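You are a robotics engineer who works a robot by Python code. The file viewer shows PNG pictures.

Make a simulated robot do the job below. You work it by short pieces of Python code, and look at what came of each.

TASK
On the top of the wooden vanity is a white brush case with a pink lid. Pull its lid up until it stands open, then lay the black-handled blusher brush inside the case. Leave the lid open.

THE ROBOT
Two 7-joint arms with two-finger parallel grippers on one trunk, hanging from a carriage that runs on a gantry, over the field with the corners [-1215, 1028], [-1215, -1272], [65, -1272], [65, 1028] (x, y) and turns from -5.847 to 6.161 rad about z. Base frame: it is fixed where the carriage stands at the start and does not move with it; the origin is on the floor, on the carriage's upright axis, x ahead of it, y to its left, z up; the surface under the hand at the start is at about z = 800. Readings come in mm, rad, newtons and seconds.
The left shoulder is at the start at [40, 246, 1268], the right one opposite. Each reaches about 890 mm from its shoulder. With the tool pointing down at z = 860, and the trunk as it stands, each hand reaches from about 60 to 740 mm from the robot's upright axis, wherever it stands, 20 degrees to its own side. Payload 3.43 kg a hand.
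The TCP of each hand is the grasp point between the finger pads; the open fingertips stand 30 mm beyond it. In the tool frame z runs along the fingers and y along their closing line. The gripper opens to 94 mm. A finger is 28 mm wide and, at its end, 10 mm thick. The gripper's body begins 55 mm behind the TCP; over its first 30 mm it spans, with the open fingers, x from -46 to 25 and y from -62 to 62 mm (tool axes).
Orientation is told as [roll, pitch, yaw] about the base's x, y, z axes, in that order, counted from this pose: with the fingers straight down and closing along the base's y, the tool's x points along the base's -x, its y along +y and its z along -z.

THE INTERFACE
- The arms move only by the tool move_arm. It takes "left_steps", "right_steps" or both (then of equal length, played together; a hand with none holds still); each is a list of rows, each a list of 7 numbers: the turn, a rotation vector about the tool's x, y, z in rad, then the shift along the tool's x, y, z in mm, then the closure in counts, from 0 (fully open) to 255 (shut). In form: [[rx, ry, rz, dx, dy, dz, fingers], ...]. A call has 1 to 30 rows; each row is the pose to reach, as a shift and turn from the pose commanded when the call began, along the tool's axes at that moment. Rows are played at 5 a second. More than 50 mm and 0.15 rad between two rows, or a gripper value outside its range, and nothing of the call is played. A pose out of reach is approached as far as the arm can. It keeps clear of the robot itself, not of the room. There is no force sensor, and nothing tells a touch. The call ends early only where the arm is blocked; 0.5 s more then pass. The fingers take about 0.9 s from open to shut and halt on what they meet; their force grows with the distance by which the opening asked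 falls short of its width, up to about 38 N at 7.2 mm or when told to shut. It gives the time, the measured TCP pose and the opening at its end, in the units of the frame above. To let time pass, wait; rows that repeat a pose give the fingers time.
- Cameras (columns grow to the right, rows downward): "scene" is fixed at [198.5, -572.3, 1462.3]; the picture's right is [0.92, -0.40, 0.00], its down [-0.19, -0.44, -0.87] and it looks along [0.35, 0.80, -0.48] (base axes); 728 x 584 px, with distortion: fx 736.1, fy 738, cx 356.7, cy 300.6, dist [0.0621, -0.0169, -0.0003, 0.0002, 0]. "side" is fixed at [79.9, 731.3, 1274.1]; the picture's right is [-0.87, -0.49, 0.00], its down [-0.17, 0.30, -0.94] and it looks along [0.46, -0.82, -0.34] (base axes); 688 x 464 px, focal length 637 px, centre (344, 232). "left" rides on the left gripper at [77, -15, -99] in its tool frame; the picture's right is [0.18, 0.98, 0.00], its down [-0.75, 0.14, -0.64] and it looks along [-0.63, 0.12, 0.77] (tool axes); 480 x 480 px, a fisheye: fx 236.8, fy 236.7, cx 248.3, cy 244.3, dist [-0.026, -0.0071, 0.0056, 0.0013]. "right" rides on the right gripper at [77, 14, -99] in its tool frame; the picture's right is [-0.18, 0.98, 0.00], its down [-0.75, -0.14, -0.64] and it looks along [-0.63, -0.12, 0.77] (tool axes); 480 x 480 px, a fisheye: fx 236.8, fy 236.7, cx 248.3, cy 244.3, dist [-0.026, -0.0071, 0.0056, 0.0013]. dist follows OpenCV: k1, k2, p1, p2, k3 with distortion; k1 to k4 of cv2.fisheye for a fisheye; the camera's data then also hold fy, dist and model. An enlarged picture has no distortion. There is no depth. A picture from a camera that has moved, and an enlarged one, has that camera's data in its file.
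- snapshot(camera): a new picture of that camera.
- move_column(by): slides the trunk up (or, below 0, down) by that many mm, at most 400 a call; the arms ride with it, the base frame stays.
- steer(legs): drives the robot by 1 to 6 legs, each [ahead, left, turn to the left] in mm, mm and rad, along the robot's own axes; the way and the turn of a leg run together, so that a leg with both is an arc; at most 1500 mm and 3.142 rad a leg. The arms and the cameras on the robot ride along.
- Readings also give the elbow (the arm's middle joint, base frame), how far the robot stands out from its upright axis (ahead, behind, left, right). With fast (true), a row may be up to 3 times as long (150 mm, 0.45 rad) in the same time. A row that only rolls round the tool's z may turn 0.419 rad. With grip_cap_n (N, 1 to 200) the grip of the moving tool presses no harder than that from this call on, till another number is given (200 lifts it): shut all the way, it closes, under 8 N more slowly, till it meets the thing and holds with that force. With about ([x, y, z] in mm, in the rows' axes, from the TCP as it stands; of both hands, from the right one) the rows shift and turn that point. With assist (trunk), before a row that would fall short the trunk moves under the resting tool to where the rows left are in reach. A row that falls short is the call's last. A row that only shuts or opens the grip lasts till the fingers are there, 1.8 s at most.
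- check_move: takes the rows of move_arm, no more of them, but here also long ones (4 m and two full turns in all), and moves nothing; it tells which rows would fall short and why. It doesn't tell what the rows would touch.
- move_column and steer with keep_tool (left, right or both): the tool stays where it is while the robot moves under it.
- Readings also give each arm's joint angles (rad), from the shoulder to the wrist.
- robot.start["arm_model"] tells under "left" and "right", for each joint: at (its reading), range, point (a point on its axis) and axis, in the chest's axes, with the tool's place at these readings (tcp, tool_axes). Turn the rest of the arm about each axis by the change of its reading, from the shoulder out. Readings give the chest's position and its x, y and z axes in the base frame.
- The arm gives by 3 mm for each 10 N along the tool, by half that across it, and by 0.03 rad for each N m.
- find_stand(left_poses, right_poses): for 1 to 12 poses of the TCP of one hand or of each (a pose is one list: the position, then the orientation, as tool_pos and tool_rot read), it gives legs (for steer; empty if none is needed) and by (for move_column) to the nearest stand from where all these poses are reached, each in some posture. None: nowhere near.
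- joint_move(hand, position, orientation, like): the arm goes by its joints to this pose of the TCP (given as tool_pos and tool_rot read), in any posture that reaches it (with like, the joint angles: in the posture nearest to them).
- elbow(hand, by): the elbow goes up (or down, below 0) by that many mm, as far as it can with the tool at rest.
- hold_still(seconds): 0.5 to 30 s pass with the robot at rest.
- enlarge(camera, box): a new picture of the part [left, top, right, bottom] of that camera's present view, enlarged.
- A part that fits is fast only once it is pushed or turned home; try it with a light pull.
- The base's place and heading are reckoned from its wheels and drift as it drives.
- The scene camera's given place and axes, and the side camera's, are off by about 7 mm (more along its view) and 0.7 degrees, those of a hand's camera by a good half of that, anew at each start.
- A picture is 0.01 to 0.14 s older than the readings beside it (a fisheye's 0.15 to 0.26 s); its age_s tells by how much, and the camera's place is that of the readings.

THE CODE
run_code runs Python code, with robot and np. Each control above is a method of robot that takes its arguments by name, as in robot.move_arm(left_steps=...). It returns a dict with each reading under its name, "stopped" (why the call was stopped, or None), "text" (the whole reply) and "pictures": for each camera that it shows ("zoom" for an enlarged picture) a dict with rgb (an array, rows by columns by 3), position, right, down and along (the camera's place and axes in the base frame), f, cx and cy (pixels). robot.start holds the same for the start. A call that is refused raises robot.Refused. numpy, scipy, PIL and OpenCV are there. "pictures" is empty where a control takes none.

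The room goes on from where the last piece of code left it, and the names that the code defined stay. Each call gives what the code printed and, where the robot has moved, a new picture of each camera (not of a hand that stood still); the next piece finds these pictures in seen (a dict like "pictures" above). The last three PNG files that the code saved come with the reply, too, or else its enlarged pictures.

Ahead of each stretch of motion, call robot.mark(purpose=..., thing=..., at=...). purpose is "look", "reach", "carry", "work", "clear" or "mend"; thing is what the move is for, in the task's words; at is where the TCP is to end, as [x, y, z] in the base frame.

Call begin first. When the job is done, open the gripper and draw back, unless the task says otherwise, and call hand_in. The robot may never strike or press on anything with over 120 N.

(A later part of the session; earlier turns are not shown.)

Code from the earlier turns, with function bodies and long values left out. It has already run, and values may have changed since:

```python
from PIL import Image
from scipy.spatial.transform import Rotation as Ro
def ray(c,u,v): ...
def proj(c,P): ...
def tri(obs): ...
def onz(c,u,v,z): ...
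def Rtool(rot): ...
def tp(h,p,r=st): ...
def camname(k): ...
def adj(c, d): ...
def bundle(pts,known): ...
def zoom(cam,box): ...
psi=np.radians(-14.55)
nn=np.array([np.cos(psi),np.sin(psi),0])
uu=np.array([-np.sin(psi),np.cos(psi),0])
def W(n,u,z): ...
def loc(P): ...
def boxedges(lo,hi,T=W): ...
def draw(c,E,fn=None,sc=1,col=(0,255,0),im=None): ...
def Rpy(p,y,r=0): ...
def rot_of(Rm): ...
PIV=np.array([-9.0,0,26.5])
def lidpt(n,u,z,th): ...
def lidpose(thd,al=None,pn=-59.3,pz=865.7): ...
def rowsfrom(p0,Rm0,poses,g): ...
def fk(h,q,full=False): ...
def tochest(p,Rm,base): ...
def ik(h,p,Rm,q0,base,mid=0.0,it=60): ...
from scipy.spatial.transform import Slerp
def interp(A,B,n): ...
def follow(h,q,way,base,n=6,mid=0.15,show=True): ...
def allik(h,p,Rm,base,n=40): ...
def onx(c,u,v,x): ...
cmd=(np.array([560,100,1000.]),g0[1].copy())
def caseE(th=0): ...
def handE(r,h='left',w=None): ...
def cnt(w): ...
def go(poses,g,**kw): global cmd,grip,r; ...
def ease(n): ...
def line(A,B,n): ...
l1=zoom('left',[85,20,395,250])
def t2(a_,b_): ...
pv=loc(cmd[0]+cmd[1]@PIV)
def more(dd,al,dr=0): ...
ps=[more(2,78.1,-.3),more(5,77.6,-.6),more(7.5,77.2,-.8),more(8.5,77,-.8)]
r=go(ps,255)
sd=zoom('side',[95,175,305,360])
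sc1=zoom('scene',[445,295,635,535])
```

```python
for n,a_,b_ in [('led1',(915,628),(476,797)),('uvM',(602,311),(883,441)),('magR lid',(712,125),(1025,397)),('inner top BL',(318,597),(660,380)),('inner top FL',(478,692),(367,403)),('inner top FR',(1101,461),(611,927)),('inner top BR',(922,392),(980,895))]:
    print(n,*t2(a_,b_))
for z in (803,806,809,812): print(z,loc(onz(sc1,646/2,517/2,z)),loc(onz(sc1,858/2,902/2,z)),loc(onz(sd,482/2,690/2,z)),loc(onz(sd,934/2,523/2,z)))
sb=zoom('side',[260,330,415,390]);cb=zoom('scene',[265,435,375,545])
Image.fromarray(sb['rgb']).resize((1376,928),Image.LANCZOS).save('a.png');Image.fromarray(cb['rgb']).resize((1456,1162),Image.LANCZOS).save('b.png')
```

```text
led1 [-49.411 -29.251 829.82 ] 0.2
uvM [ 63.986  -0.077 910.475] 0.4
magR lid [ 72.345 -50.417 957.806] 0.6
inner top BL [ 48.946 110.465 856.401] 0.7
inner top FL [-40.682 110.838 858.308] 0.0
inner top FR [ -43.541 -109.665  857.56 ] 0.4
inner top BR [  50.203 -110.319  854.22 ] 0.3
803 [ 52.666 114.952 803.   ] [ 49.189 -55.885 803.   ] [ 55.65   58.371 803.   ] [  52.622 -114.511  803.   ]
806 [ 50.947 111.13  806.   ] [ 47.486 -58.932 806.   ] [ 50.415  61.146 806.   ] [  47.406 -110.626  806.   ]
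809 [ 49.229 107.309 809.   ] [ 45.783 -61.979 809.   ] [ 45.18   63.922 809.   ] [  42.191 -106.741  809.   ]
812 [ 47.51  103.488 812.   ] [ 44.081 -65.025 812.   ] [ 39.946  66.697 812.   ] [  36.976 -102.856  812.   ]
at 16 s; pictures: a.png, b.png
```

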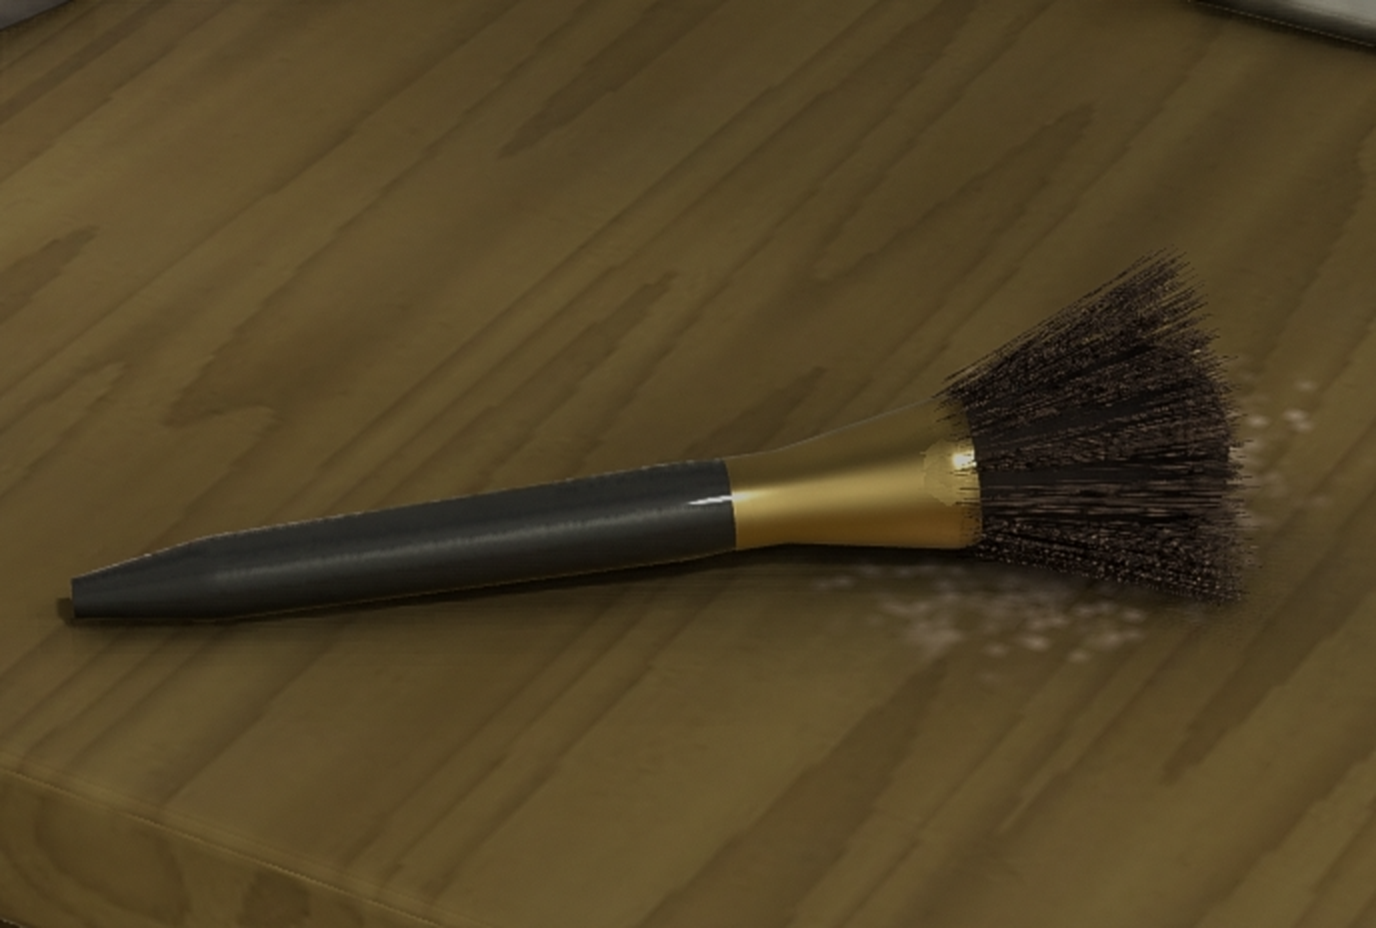

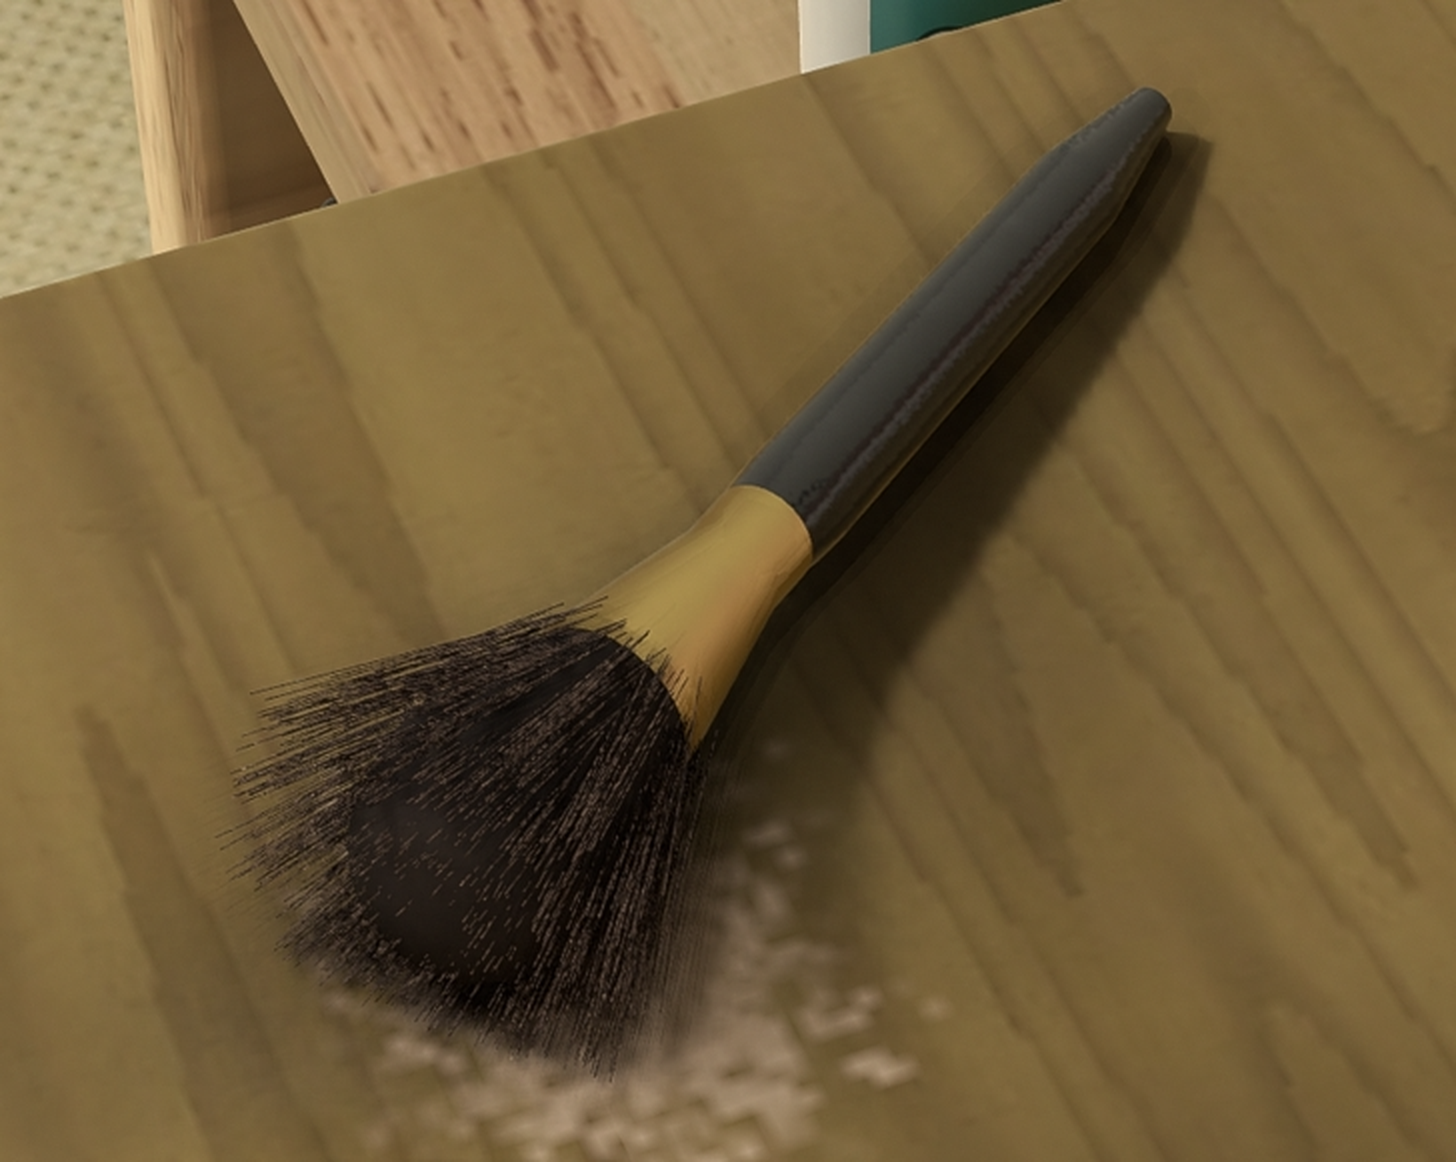

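```python
def t3(a_,b_): return tri([(sb,a_[0]/2-.25,a_[1]/2-.25),(cb,b_[0]/2-.25,b_[1]/2-.25)])
bt,e1=t3((74,598),(1155,104));bf,e2=t3((727,505),(774,524));bh,e3=t3((958,472),(636,690));be,e4=t3((1225,428),(440,890))
print(bt,e1,bf,e2,bh,e3,be,e4)
d=np.linalg.norm(bf-sb['position']);print('dia',91/2/sb['f']*d,'head',350/2/sb['f']*d)
bd=(bt-bf)/np.linalg.norm(bt-bf);byaw=np.arctan2(bd[1],bd[0]);print(bd,np.degrees(byaw),np.linalg.norm(bt-bf),np.linalg.norm(bt-be))
gp=bf+bd*17   # grip point on the handle
print('grip point',gp)
def bpose(tilt=0,zt=803.0,up=0):
    Rm=Rpy(0,byaw)
    return np.array([gp[0],gp[1],zt+30+up]),Rm
BG=bpose()
GT=BG[1].T@(gp-BG[0]);print(GT)
def ppose(n,z,tilt,u=3):
    Rm=Ro.from_rotvec(-uu*np.radians(tilt)).as_matrix()@Rpy(0,psi+np.pi/2+np.radians(-0.4))
    return W(n,u,z)-Rm@GT,Rm
up=(cmd[0]+np.array([0,0,22.])-nn*18,Rpy(-np.radians(15),psi))
way=[up,(np.array([600,75,990.]),Rpy(-np.radians(10),0.2)),bpose(up=90),BG,bpose(up=90),ppose(-25,900,12),ppose(3,819,12)]
print(robot.check_move(left_steps=rowsfrom(*cmd,way,0))['text'])
follow('left',np.array(r['left_joint angles']),[cmd]+way,[58,0,0,1267],n=6,mid=0.1);
```

```text
[519.253 160.046 805.568] [0.36 0.36] [443.988 100.687 812.32 ] [0.23 0.23] [417.885  78.732 814.622] [0.577 0.577] [385.884  54.304 818.812] [0.546 0.546]
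dia 13.69251711574006 head 52.663527368230994
[ 0.783  0.618 -0.07 ] 38.26137413688176 96.09276756811862 170.71605679270033
grip point [457.303 111.189 811.125]
[ 0.     0.    21.875]
left hand would fall short: row 3, 4, 5, 6, 7 (row 3: joint 5, 7 at its end (1 is at the shoulder); short by 150.0 mm and 0.454 rad; another posture of the arm reaches the last pose; with assist the robot looks for a place from which the rows are in reach)
   [ 1.263 -0.1   -0.379  0.521 -1.341 -1.232  1.377] err 0.0 0.000 margin 0.13 elbow [ 427.  201. 1193.]
   [ 0.469 -0.123 -0.326  1.705 -0.108 -2.007  0.632] err 12.8 0.034 margin 0.00 elbow [276. 195. 982.]
   [ 0.011 -0.031 -0.295  2.058 -0.108 -2.007  0.993] err 38.7 0.099 margin 0.00 elbow [132. 227. 929.]
   [ 0.018  0.022 -0.393  1.913  0.078 -1.921  0.987] err 0.0 0.000 margin 0.09 elbow [133. 242. 929.]
   [-0.077 -0.039 -0.277  2.096 -0.132 -2.007  1.083] err 61.5 0.037 margin 0.00 elbow [102. 224. 928.]
   [ 0.577 -0.154 -0.29   1.352  0.103 -1.738  1.539] err 0.0 0.000 margin 0.25 elbow [ 305.  185. 1004.]
   [ 0.623 -0.18  -0.255  1.044  0.063 -1.479  1.558] err 0.0 0.000 margin 0.22 elbow [ 316.  178. 1015.]
at 16 s; pictures: scene, side
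```

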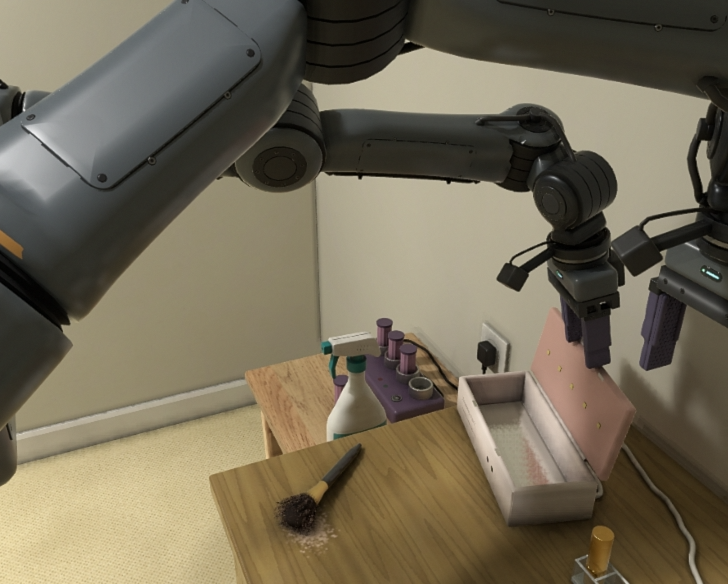

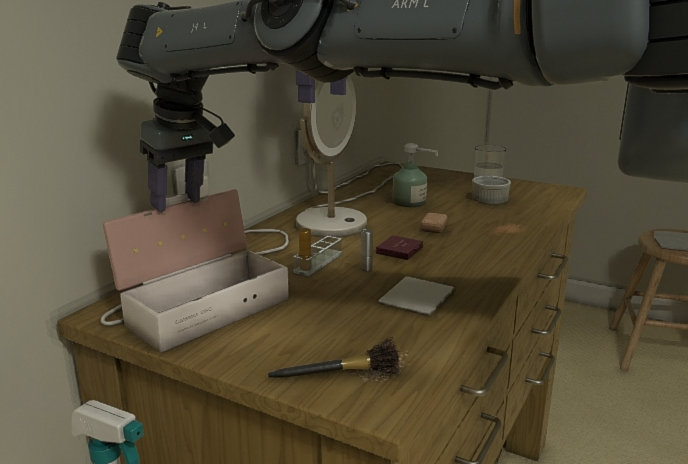

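```python
def bpose(pitch=25,zt=803.0,up=0,flip=False):
    yaw=byaw-(np.pi if flip else 0)
    Rm=Rpy(-np.radians(pitch),yaw)
    # lowest fingertip corner at zt; handle axis passes the finger's centre line
    low=min((Rm@np.array([sx*14,0,30]))[2] for sx in (1,-1))
    zT=zt-low
    zax=Rm[:,2];sT=(gp[2]-zT)/zax[2]
    p=gp-zax*sT
    return p+np.array([0,0,up]),Rm
def ppose(BG,n,z,tilt,u=3):
    Rd=Ro.from_rotvec(-uu*np.radians(tilt)).as_matrix()@Ro.from_euler('z',psi+np.pi/2-np.radians(.4)-byaw).as_matrix()
    return W(n,u,z)+Rd@(BG[0]-gp),Rd@BG[1]
for pitch,flip,midp,midy in [(15,False,30,-0.1),(25,False,30,0),(25,False,40,-0.2),(30,False,45,-0.25),(0,True,10,-1.2),(-15,True,10,-1.2)]:
    BG=bpose(pitch,flip=flip)
    up=(cmd[0]+np.array([0,0,22.])-nn*18,Rpy(-np.radians(18),psi))
    way=[up,(np.array([620,70,975.]),Rpy(-np.radians(midp),midy)),bpose(pitch,up=70,flip=flip),BG,bpose(pitch,up=70,flip=flip),ppose(BG,-25,895,12),ppose(BG,3,819,12)]
    print(pitch,flip,midp,midy,robot.check_move(left_steps=rowsfrom(*cmd,way,0))['text'][:260])
```

```text
15 False 30 -0.1 left hand would fall short: row 3, 5 (row 3: joint 6 at its end (1 is at the shoulder); short by 7.0 mm and 0.035 rad; another posture of the arm reaches the last pose; with assist the robot looks for a place from which the rows are in reach)
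25 False 30 0 every row is in reach
25 False 40 -0.2 every row is in reach
30 False 45 -0.25 every row is in reach
0 True 10 -1.2 every row is in reach
-15 True 10 -1.2 every row is in reach
at 16 s; pictures: scene, side
```

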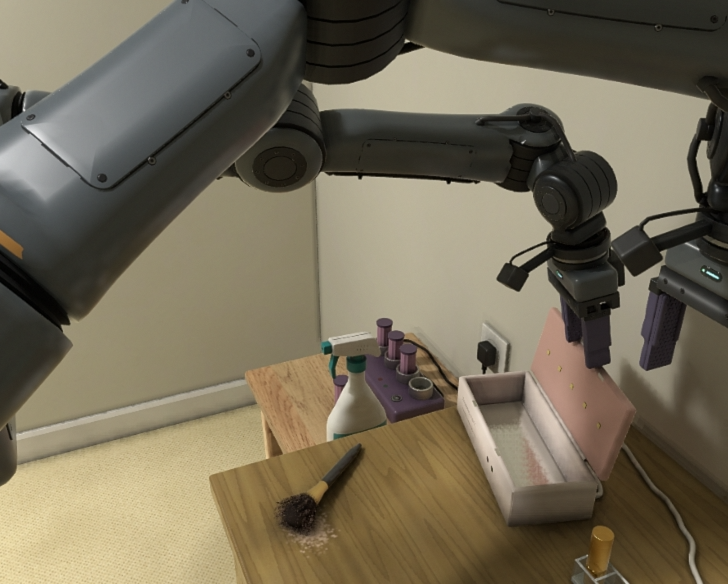

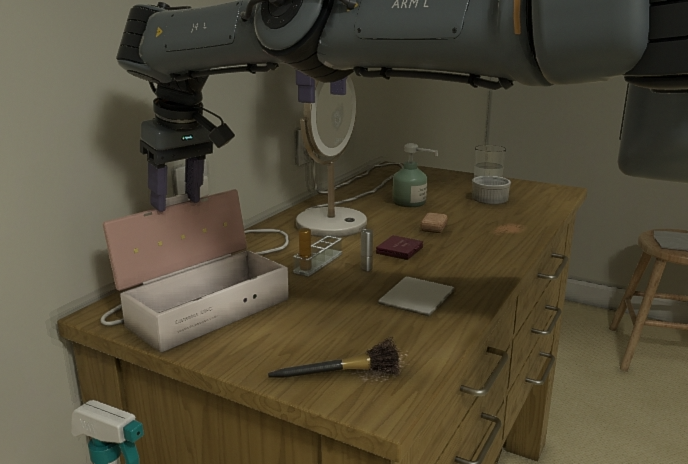

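```python
from scipy.interpolate import PchipInterpolator,CubicSpline
def path(way,vmax=38,wmax=0.12):
    P=np.array([w[0] for w in way]);Rr=way[0][1]
    V=np.array([Ro.from_matrix(w[1]@Rr.T).as_rotvec() for w in way])
    seg=np.maximum(np.linalg.norm(np.diff(P,axis=0),axis=1)/vmax,np.linalg.norm(np.diff(V,axis=0),axis=1)/wmax)
    s=np.r_[0,np.cumsum(seg)];f=PchipInterpolator(s,np.hstack([P,V]))
    n=int(np.ceil(s[-1]))+2
    while True:
        v=np.minimum(1,np.minimum(np.arange(1,n+1)/3,np.arange(n,0,-1)/3.5));t=np.cumsum(v)/v.sum()*s[-1]
        X=f(t);D=np.diff(np.vstack([f(0),X]),axis=0)
        if np.linalg.norm(D[:,:3],axis=1).max()<vmax*1.15 and np.linalg.norm(D[:,3:],axis=1).max()<min(.145,wmax*1.15): break
        n+=1
    return [(x[:3],Ro.from_rotvec(x[3:]).as_matrix()@Rr) for x in X]
BG=bpose(25,zt=803.5)
bpre=(BG[0]+np.array([0,0,28.])-BG[1][:,2]*12,BG[1])
up=(cmd[0]+np.array([0,0,16.])-nn*22,Rpy(-np.radians(17),psi))
ps=path([cmd,up,(np.array([630,62,985.]),Rpy(-np.radians(33),-0.08)),(np.array([485,92,925.]),Rpy(-np.radians(30),0.5)),bpre])
print(len(ps),BG[0],bpre[0])
later=[BG,bpose(25,up=70),ppose(BG,-25,895,8),ppose(BG,0,819,6)]
ck=robot.check_move(left_steps=rowsfrom(*cmd,ps+later,0))['text'];print(ck)
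if 'every row' in ck:
    robot.mark(purpose='clear',thing='pink lid of the brush case',at=[float(x) for x in up[0]])
    r=go([cmd],cnt(66))
    robot.mark(purpose='reach',thing='black-handled blusher brush',at=[float(x) for x in BG[0]])
    n=len(ps)
    r=go(ps,np.interp(np.arange(n),[0,5,n-4,n],[cnt(66),cnt(66),cnt(36),cnt(36)]))
```

```text
13 [447.974 103.831 836.606] [443.992 100.69  875.482]
every row is in reach
stopped None t 16.9 pos [769.6, 41.6, 992.3] err [0.474 0.274 2.992] roterr [-0.     0.003  0.002] w 65.3
q [1.415, -0.175, -0.476, 0.143, -1.044, -1.061, 1.086] elbow [427.4, 172.6, 1240.4] chest [58.6, -0.2, 1265.8]
stopped None t 20.5 pos [442.6, 100.4, 875.9] err [-1.392 -0.29   0.418] roterr [ 0.001 -0.003  0.002] w 41.8
q [0.035, 0.084, -0.496, 2.047, -0.843, -1.993, 1.941] elbow [134.3, 261.0, 929.5] chest [57.2, -1.3, 1266.3]
at 21 s; pictures: scene, left, side
```

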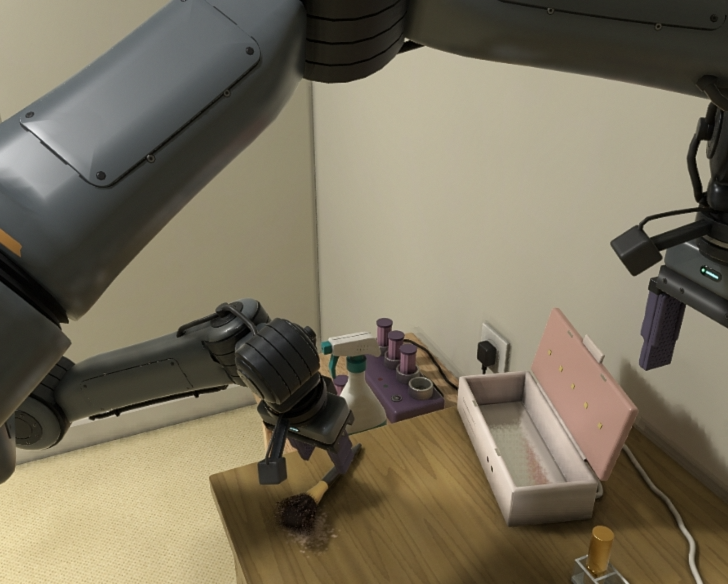

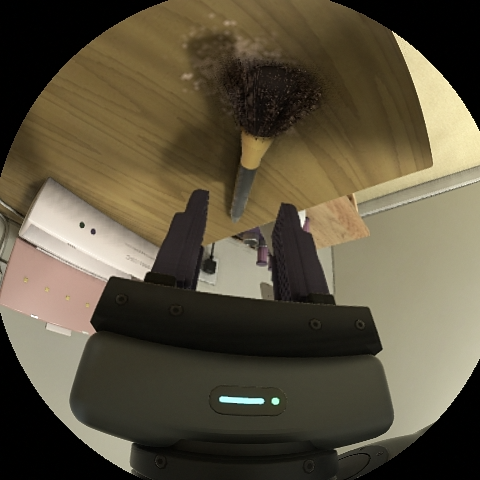

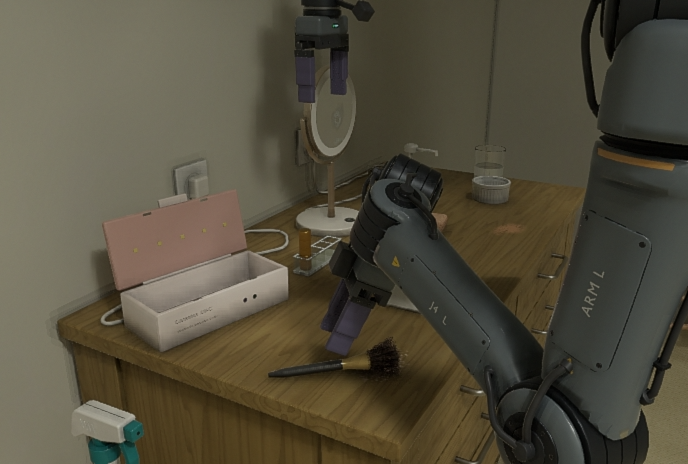

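```python
l1=zoom('left',[160,90,330,280]);sb=zoom('side',[260,290,415,390])
BE=[(bt,be)]
rr=dict(r);rr['left_tool_pos']=BG[0];rr['left_tool_rot']=rot_of(BG[1])
im=draw(l1,BE+handE(r),sc=2);draw(l1,handE(rr),'a.png',sc=2,col=(255,0,0),im=im)
im=draw(sb,BE+handE(r),sc=2);draw(sb,handE(rr),'b.png',sc=2,col=(255,0,0),im=im);
print(robot.check_move(left_steps=rowsfrom(*cmd,later,0))['text'])
```

```text
every row is in reach
at 21 s; pictures: scene, side, a.png, b.png
```

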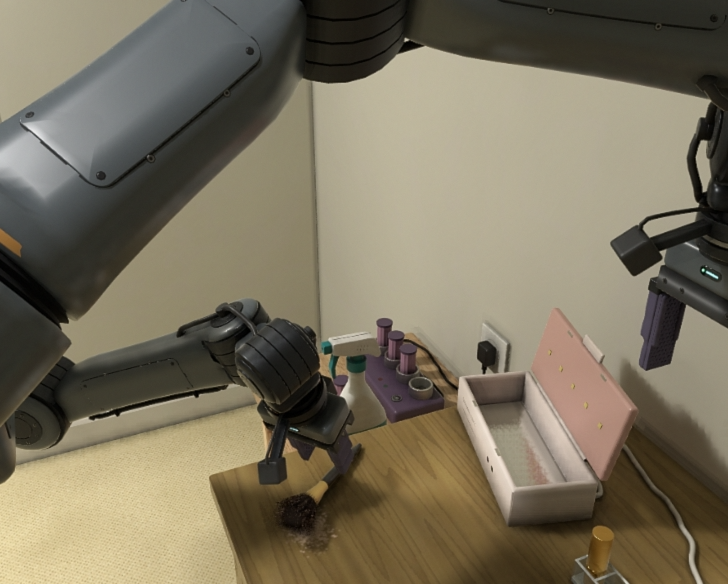

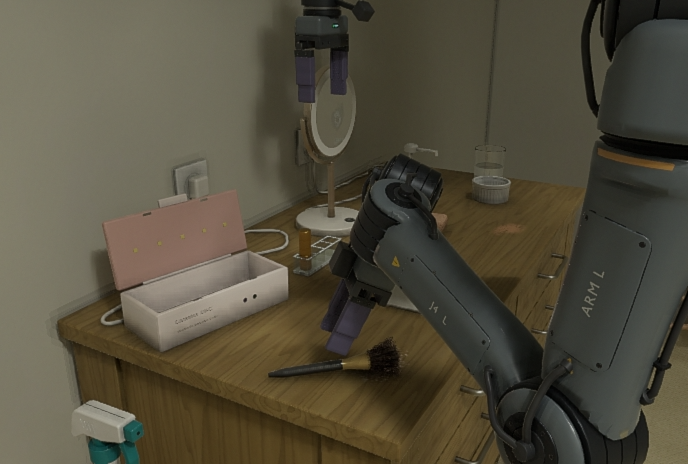

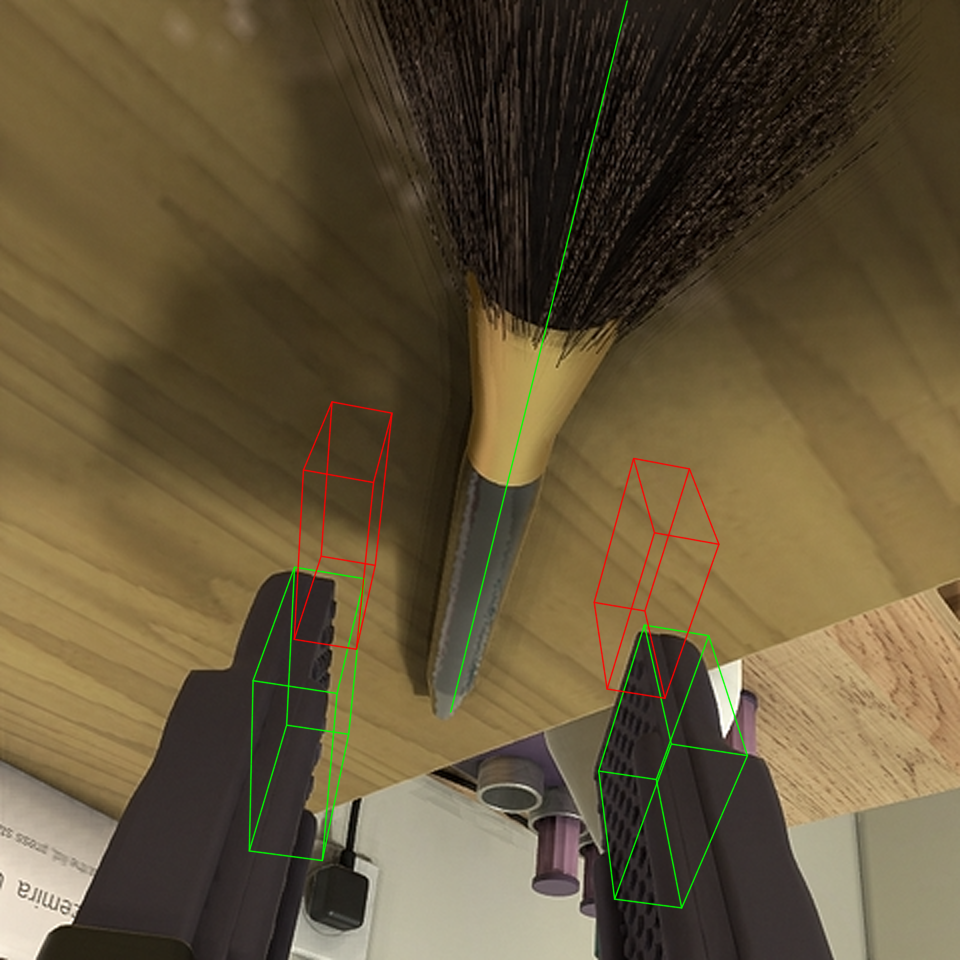

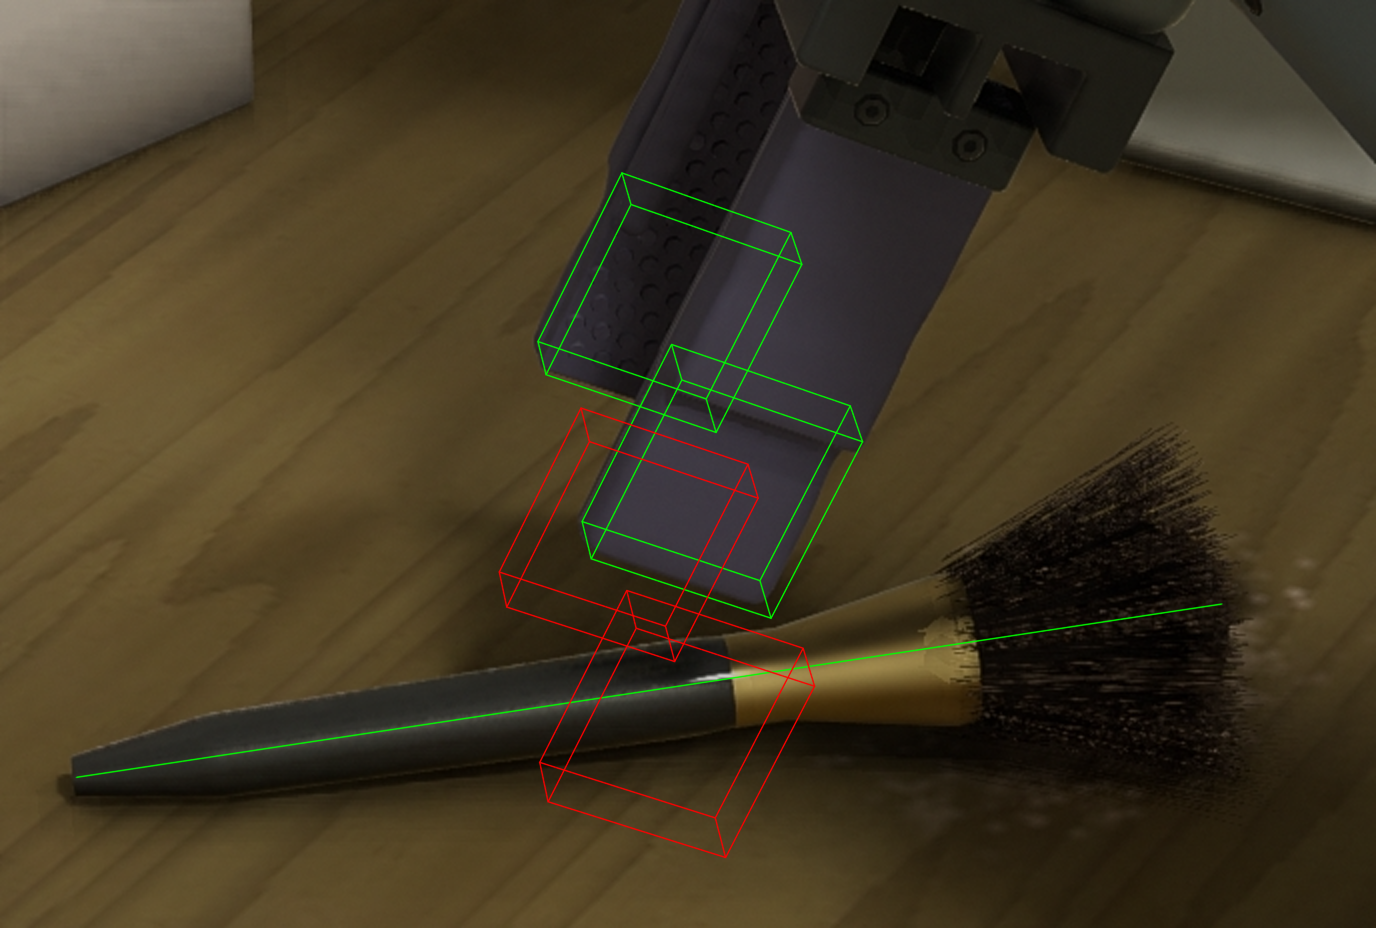

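```python
BG=bpose(25,zt=802.8)
ps=line(cmd,BG,4)
r=go(ps+[BG],[cnt(36),cnt(36),cnt(34),cnt(32),255],grip_cap_n=20)
l1=zoom('left',[160,110,330,280]);sb=zoom('side',[260,290,415,390])
```

```text
stopped None t 22.9 pos [446.9, 105.0, 836.1] err [-1.33   0.967  0.194] roterr [ 0.    -0.001  0.005] w 13.0
q [0.07, 0.173, -0.56, 1.957, -0.852, -1.88, 2.051] elbow [147.6, 287.9, 933.8] chest [57.2, -1.2, 1266.3]
at 23 s; pictures: scene, left, side, 078_zoom.png, 079_zoom.png
```

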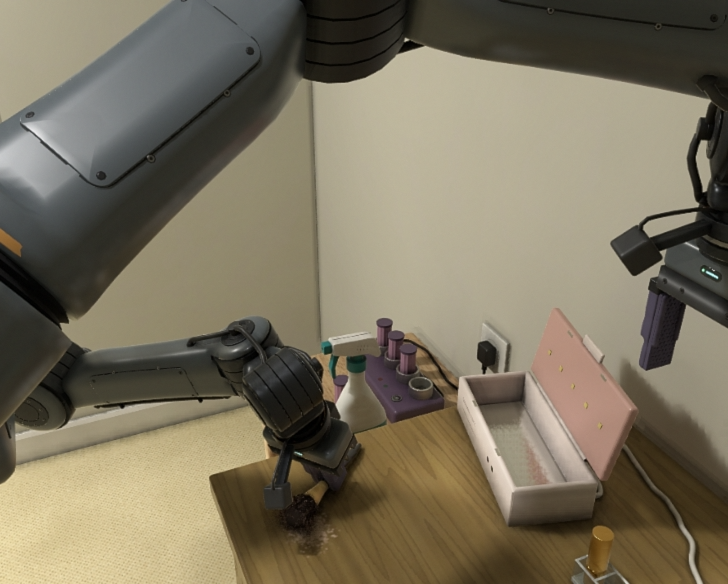

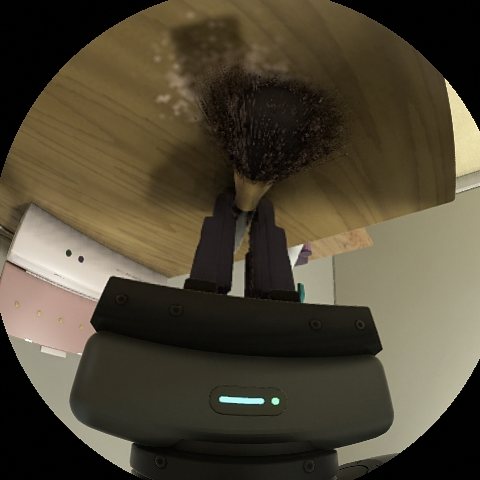

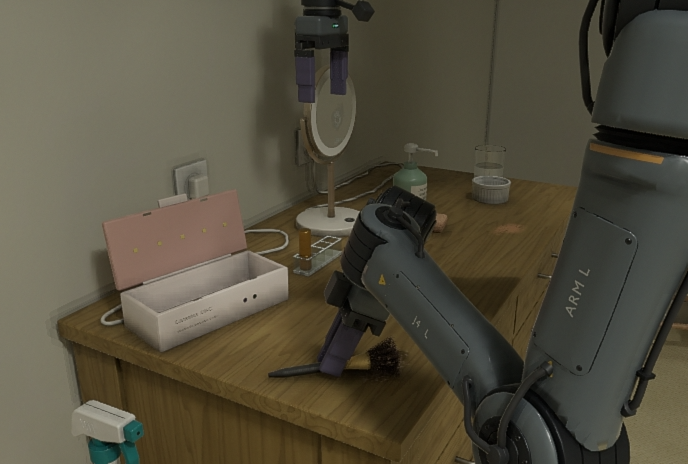

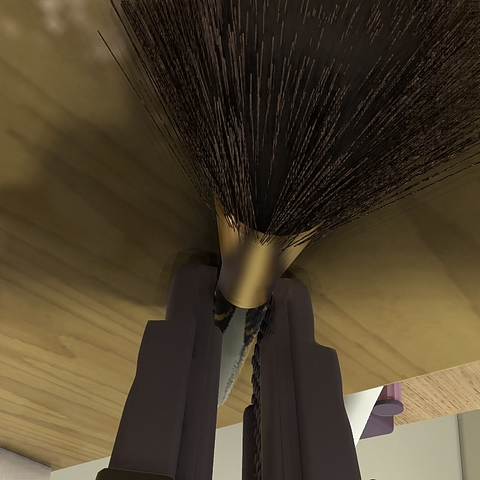

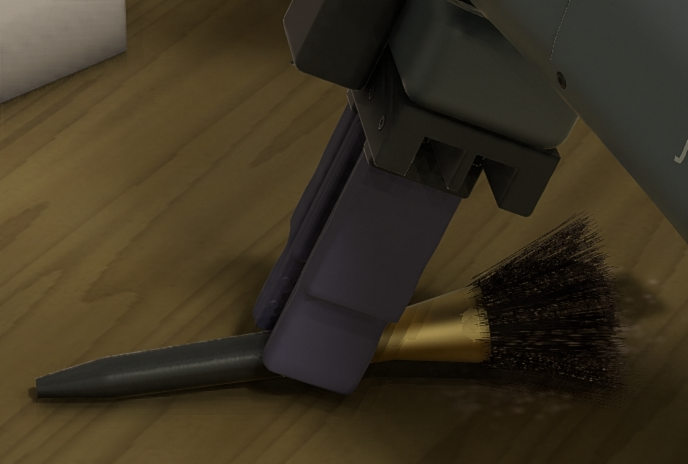

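```python
PL=ppose(BG,0,819.5,6,u=6)
above=ppose(BG,-4,880,7,u=6)
w1=(BG[0]+np.array([6,0,42.]),BG[1])
Rm_=Slerp([0,1],Ro.from_matrix([BG[1],above[1]]))(0.7).as_matrix()
w2=(np.array([590,72,925.]),Rm_)
w3=ppose(BG,-22,897,7,u=6)
ps=path([cmd,w1,w2,w3,above],vmax=34);print(len(ps),PL[0],above[0],w3[0])
Rd=lambda Rm:Rm@BG[1].T
for p,Rm in ps: print(loc(p+Rd(Rm)@(bt-BG[0])),loc(p+Rd(Rm)@(be-BG[0])))
ck=robot.check_move(left_steps=rowsfrom(*cmd,ps+[PL],255))['text'];print(ck)
if 'every row' in ck:
    robot.mark(purpose='carry',thing='black-handled blusher brush',at=[float(x) for x in PL[0]])
    r=go(ps,255)
    sd=zoom('side',[95,150,325,360]);sc1=zoom('scene',[430,280,650,535])
```

```text
12 [697.37   53.798 844.136] [693.082  54.911 904.586] [675.659  59.433 921.586]
[-201.299   52.659  817.549] [-303.826  -83.197  830.793]
[-198.273   53.445  839.369] [-300.8    -82.411  852.613]
[-189.407   55.658  857.779] [-289.793  -81.803  870.858]
[-170.863   59.864  872.505] [-260.479  -84.909  884.899]
[-146.148   64.754  884.404] [-218.673  -89.345  896.127]
[-119.219   69.197  892.381] [-172.24   -92.67   903.869]
[-93.49   73.041 895.556] [-129.536  -93.417  907.237]
[-69.282  77.615 895.127] [-90.845 -91.3   907.242]
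[-44.035  82.366 893.701] [-51.85  -87.694 906.447]
[-22.246  84.816 891.711] [-24.629 -85.384 904.763]
[ -8.822  85.065 882.372] [-11.179 -85.135 895.426]
[ -2.776  84.895 874.552] [ -5.134 -85.305 887.605]
every row is in reach
stopped None t 25.8 pos [693.1, 55.1, 903.9] err [ 0.018  0.189 -0.686] roterr [-0.001  0.003  0.   ] w 13.0
q [0.819, -0.098, -0.742, 1.0, 0.065, -1.752, 1.873] elbow [356.3, 194.9, 1056.3] chest [57.9, 0.2, 1267.5]
at 26 s; pictures: scene, left, side, 083_zoom.png, 084_zoom.png
```

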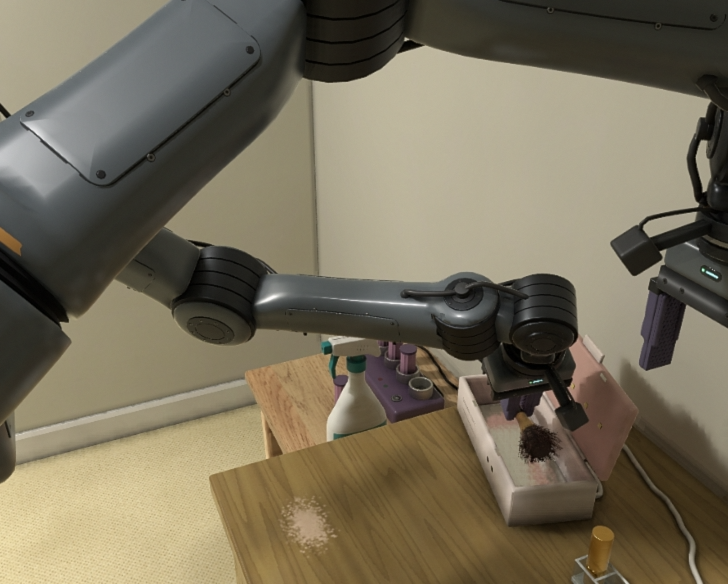

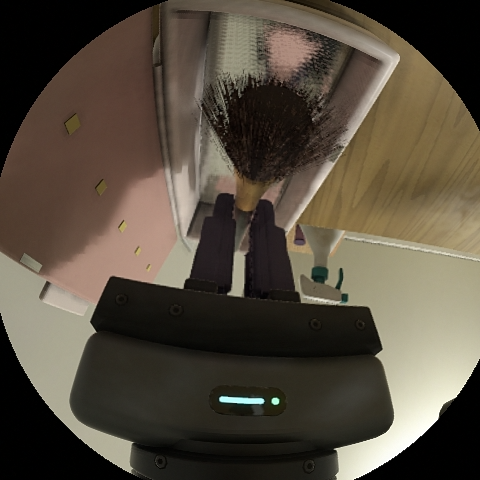

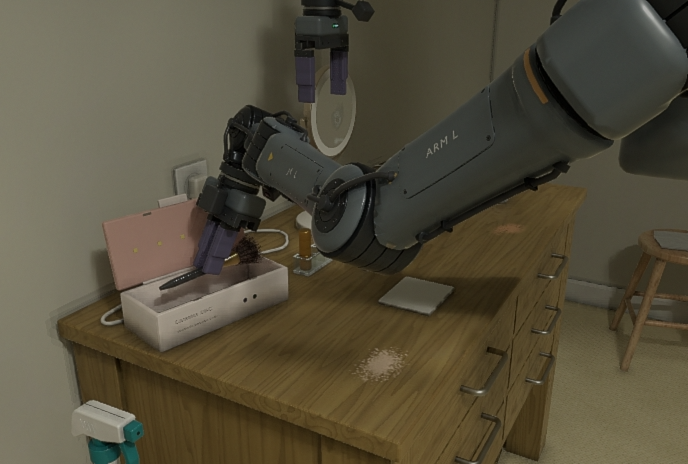

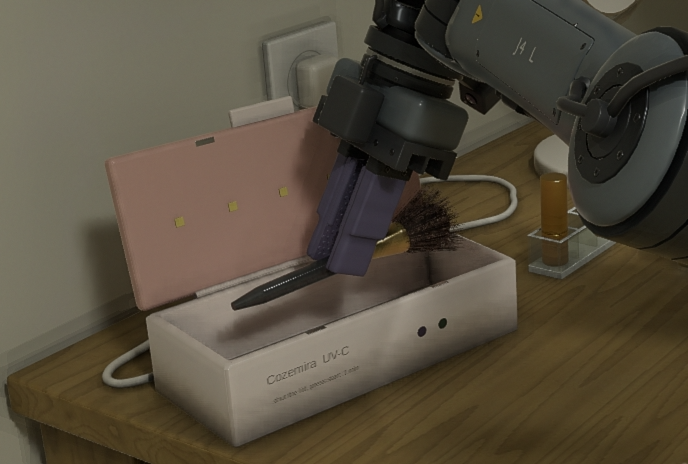

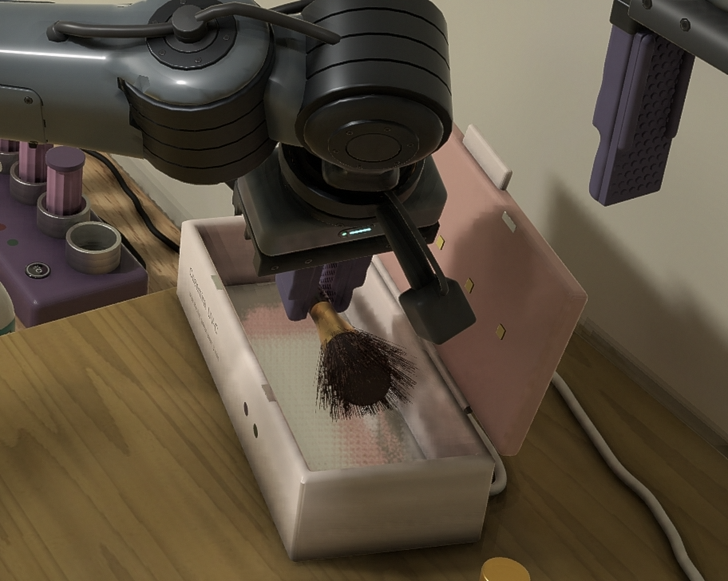

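```python
cur=(np.array(r['left_tool_pos']),Rtool(r['left_tool_rot']))
tipP=cur[0]+Rd(cur[1])@(bt-BG[0]);endP=cur[0]+Rd(cur[1])@(be-BG[0])
print(proj(sd,[tipP,endP]),proj(sc1,[tipP,endP]))
for nme,p in [('cam',[77,-15,-99]),('body',[25,55,-55]),('body',[25,-55,-55]),('body',[-46,55,-55]),('body',[-46,-55,-55]),('body',[25,-62,-85]),('body',[-46,-62,-110]),('tip',[14,23,30]),('tip',[14,-23,30]),('finger',[14,30,-15])]:
    print(nme,p,loc(PL[0]+PL[1]@np.array(p,float)))
```

```text
[[231.382 305.366]
 [441.767 215.612]] [[267.874 221.435]
 [370.236 385.817]]
cam [77, -15, -99] [   5.495 -117.282  902.493]
body [25, 55, -55] [-61.793 -51.072 877.42 ]
body [25, -55, -55] [ 47.602 -51.84  888.918]
body [-46, 55, -55] [-64.482  13.275 907.309]
body [-46, -55, -55] [ 44.912  12.507 918.807]
body [25, -62, -85] [ 51.634 -64.567 916.681]
body [-46, -62, -110] [ 46.502 -10.786 969.095]
tip [14, 23, 30] [-22.084  -5.404 808.808]
tip [14, -23, 30] [ 23.663  -5.725 813.616]
finger [14, 30, -15] [-33.44  -24.373 848.623]
at 26 s; pictures: none, as the robot has not moved
```

```python
PL=ppose(BG,0.5,819,6,u=6)
r=go(line(cmd,PL,6),255)
l1=zoom('left',[150,30,380,280]);sc1=zoom('scene',[430,300,650,535])
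```

```text
stopped None t 27.5 pos [698.0, 53.2, 845.7] err [ 0.146 -0.472  2.064] roterr [-0.003 -0.006  0.001] w 13.0
q [0.829, -0.152, -0.757, 0.778, 0.084, -1.583, 1.885] elbow [359.6, 173.7, 1061.7] chest [57.9, 0.2, 1267.5]
at 27 s; pictures: scene, left, side, 087_zoom.png, 088_zoom.png
```

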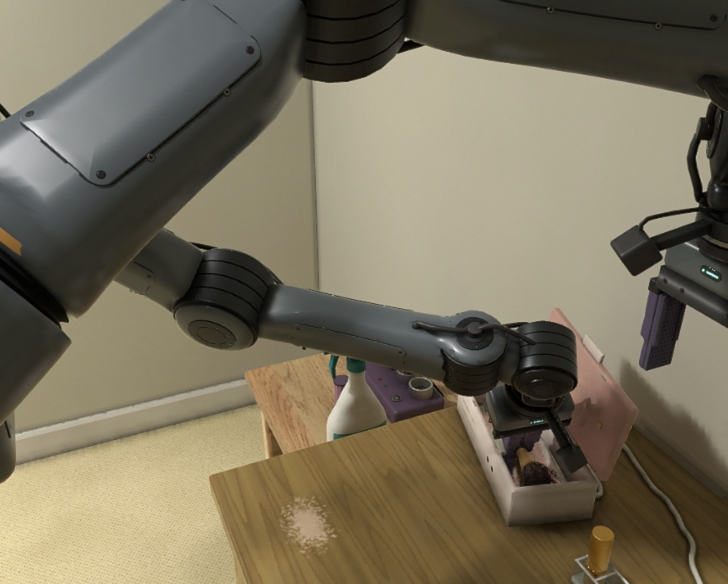

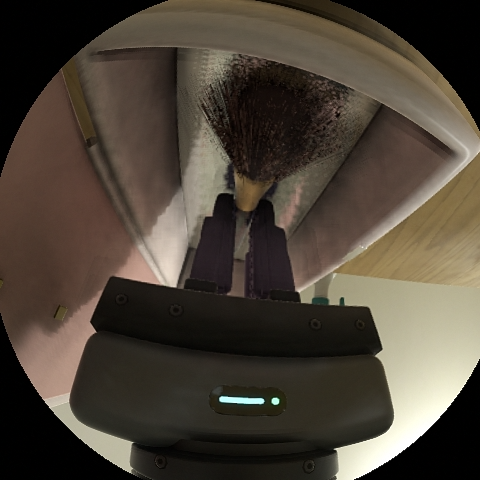

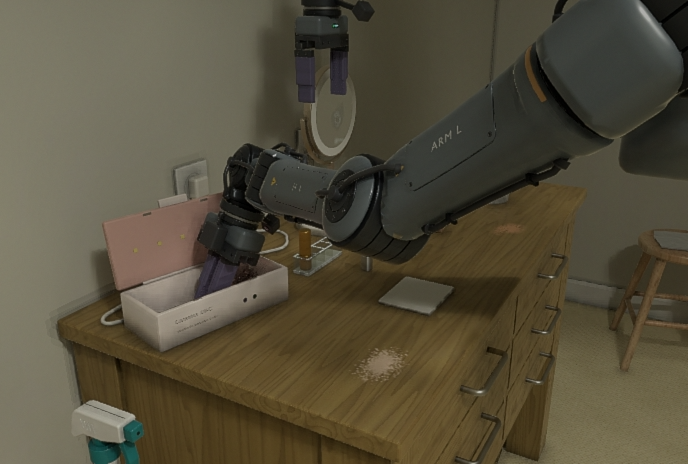

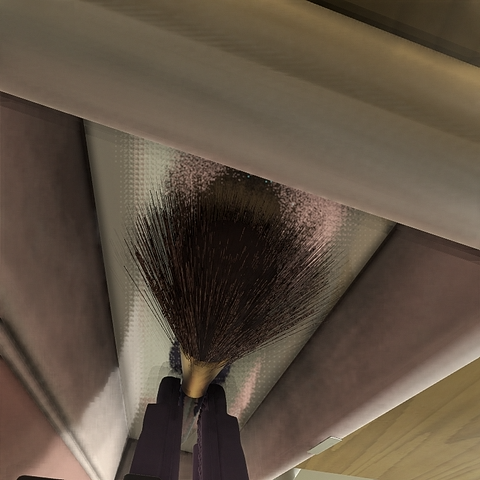

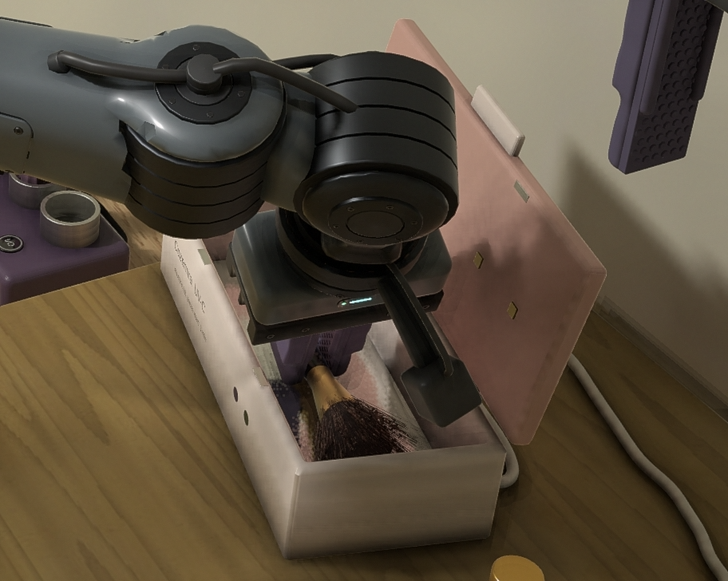

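```python
PL2=ppose(BG,0.5,817.3,6,u=6)
out1=(PL2[0]+np.array([0,0,62.])-nn*6,PL2[1])
out2=(PL2[0]+np.array([0,0,105.])-nn*45,PL2[1])
end=(np.array([570,85,985.]),Rpy(-np.radians(32),np.radians(45),-np.radians(12)))
ps=path([PL2,out1,out2,end],vmax=36);print(len(ps))
ck=robot.check_move(left_steps=rowsfrom(*cmd,[PL2]+ps,0))['text'];print(ck)
if 'every row' in ck:
    r=go([PL2,PL2],[255,cnt(26)])
    if r['left_gripper_width']>20:
        robot.mark(purpose='clear',thing='black-handled blusher brush',at=[float(x) for x in end[0]])
        g=[cnt(26) if p[2]<925 else 0 for p,_ in ps]
        r=go(ps,g)
    sd=zoom('side',[95,175,305,360]);sc1=zoom('scene',[445,295,650,535]);l1=zoom('left',[20,20,300,300])
```

```text
12
left hand would fall short: row 8, 9, 10 (row 8: joint 6 at its end (1 is at the shoulder); short by 20.0 mm and 0.07 rad; another posture of the arm reaches the last pose; with assist the robot looks for a place from which the rows are in reach)
at 27 s; pictures: scene, side
```

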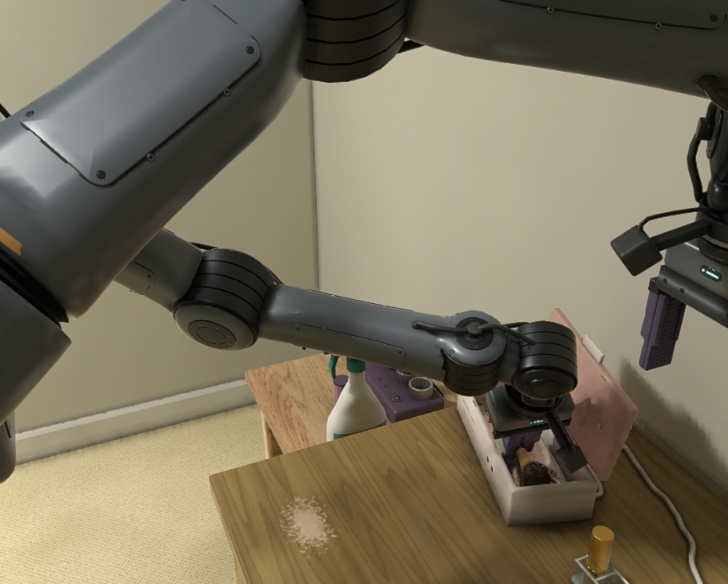

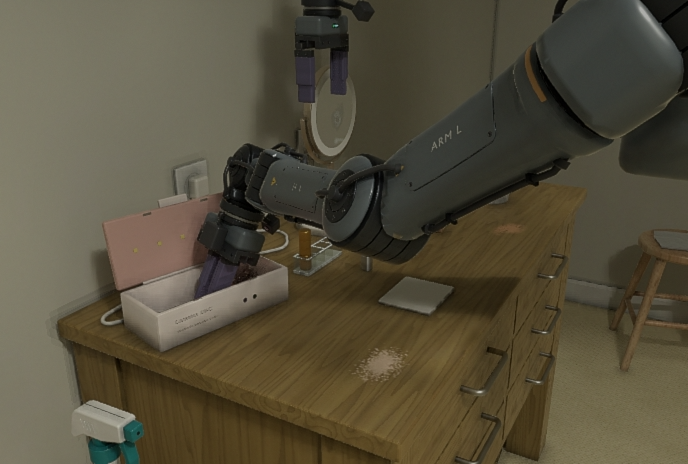

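```python
def lean(Rm,d,yaw=0): return Ro.from_rotvec(-uu*np.radians(d)).as_matrix()@Ro.from_euler('z',np.radians(yaw)).as_matrix()@Rm
out1=(PL2[0]+np.array([0,0,62.])-nn*7,lean(PL2[1],2))
out2=(PL2[0]+np.array([0,0,100.])-nn*45,lean(PL2[1],13,-5))
end=(np.array([570,85,975.]),lean(PL2[1],26,-25))
ps=path([PL2,out1,out2,end],vmax=36);print(len(ps))
ck=robot.check_move(left_steps=rowsfrom(*cmd,[PL2]+ps,0))['text'];print(ck)
if 'every row' in ck:
    r=go([PL2,PL2],[255,cnt(26)])
    if r['left_gripper_width']>20:
        robot.mark(purpose='clear',thing='black-handled blusher brush',at=[float(x) for x in end[0]])
        g=[cnt(26) if p[2]<925 else 0 for p,_ in ps]
        r=go(ps,g)
    sd=zoom('side',[95,175,305,360]);sc1=zoom('scene',[445,295,650,535]);l1=zoom('left',[20,20,300,300])
```

```text
10
every row is in reach
stopped None t 28.3 pos [698.6, 53.7, 843.4] err [0.746 0.028 1.464] roterr [-0.     0.001  0.001] w 26.2
q [0.829, -0.154, -0.756, 0.768, 0.082, -1.58, 1.881] elbow [360.6, 173.7, 1060.7] chest [57.9, 0.2, 1267.5]
stopped None t 30.7 pos [568.0, 85.5, 974.4] err [-2.   0.5 -0.6] roterr [-0.001  0.004 -0.006] w 94.2
q [0.614, 0.464, -1.042, 2.035, -0.026, -1.695, 2.028] elbow [289.5, 376.7, 1019.6] chest [57.8, 0.2, 1267.0]
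at 31 s; pictures: scene, left, side, 095_zoom.png, 096_zoom.png, 097_zoom.png
```

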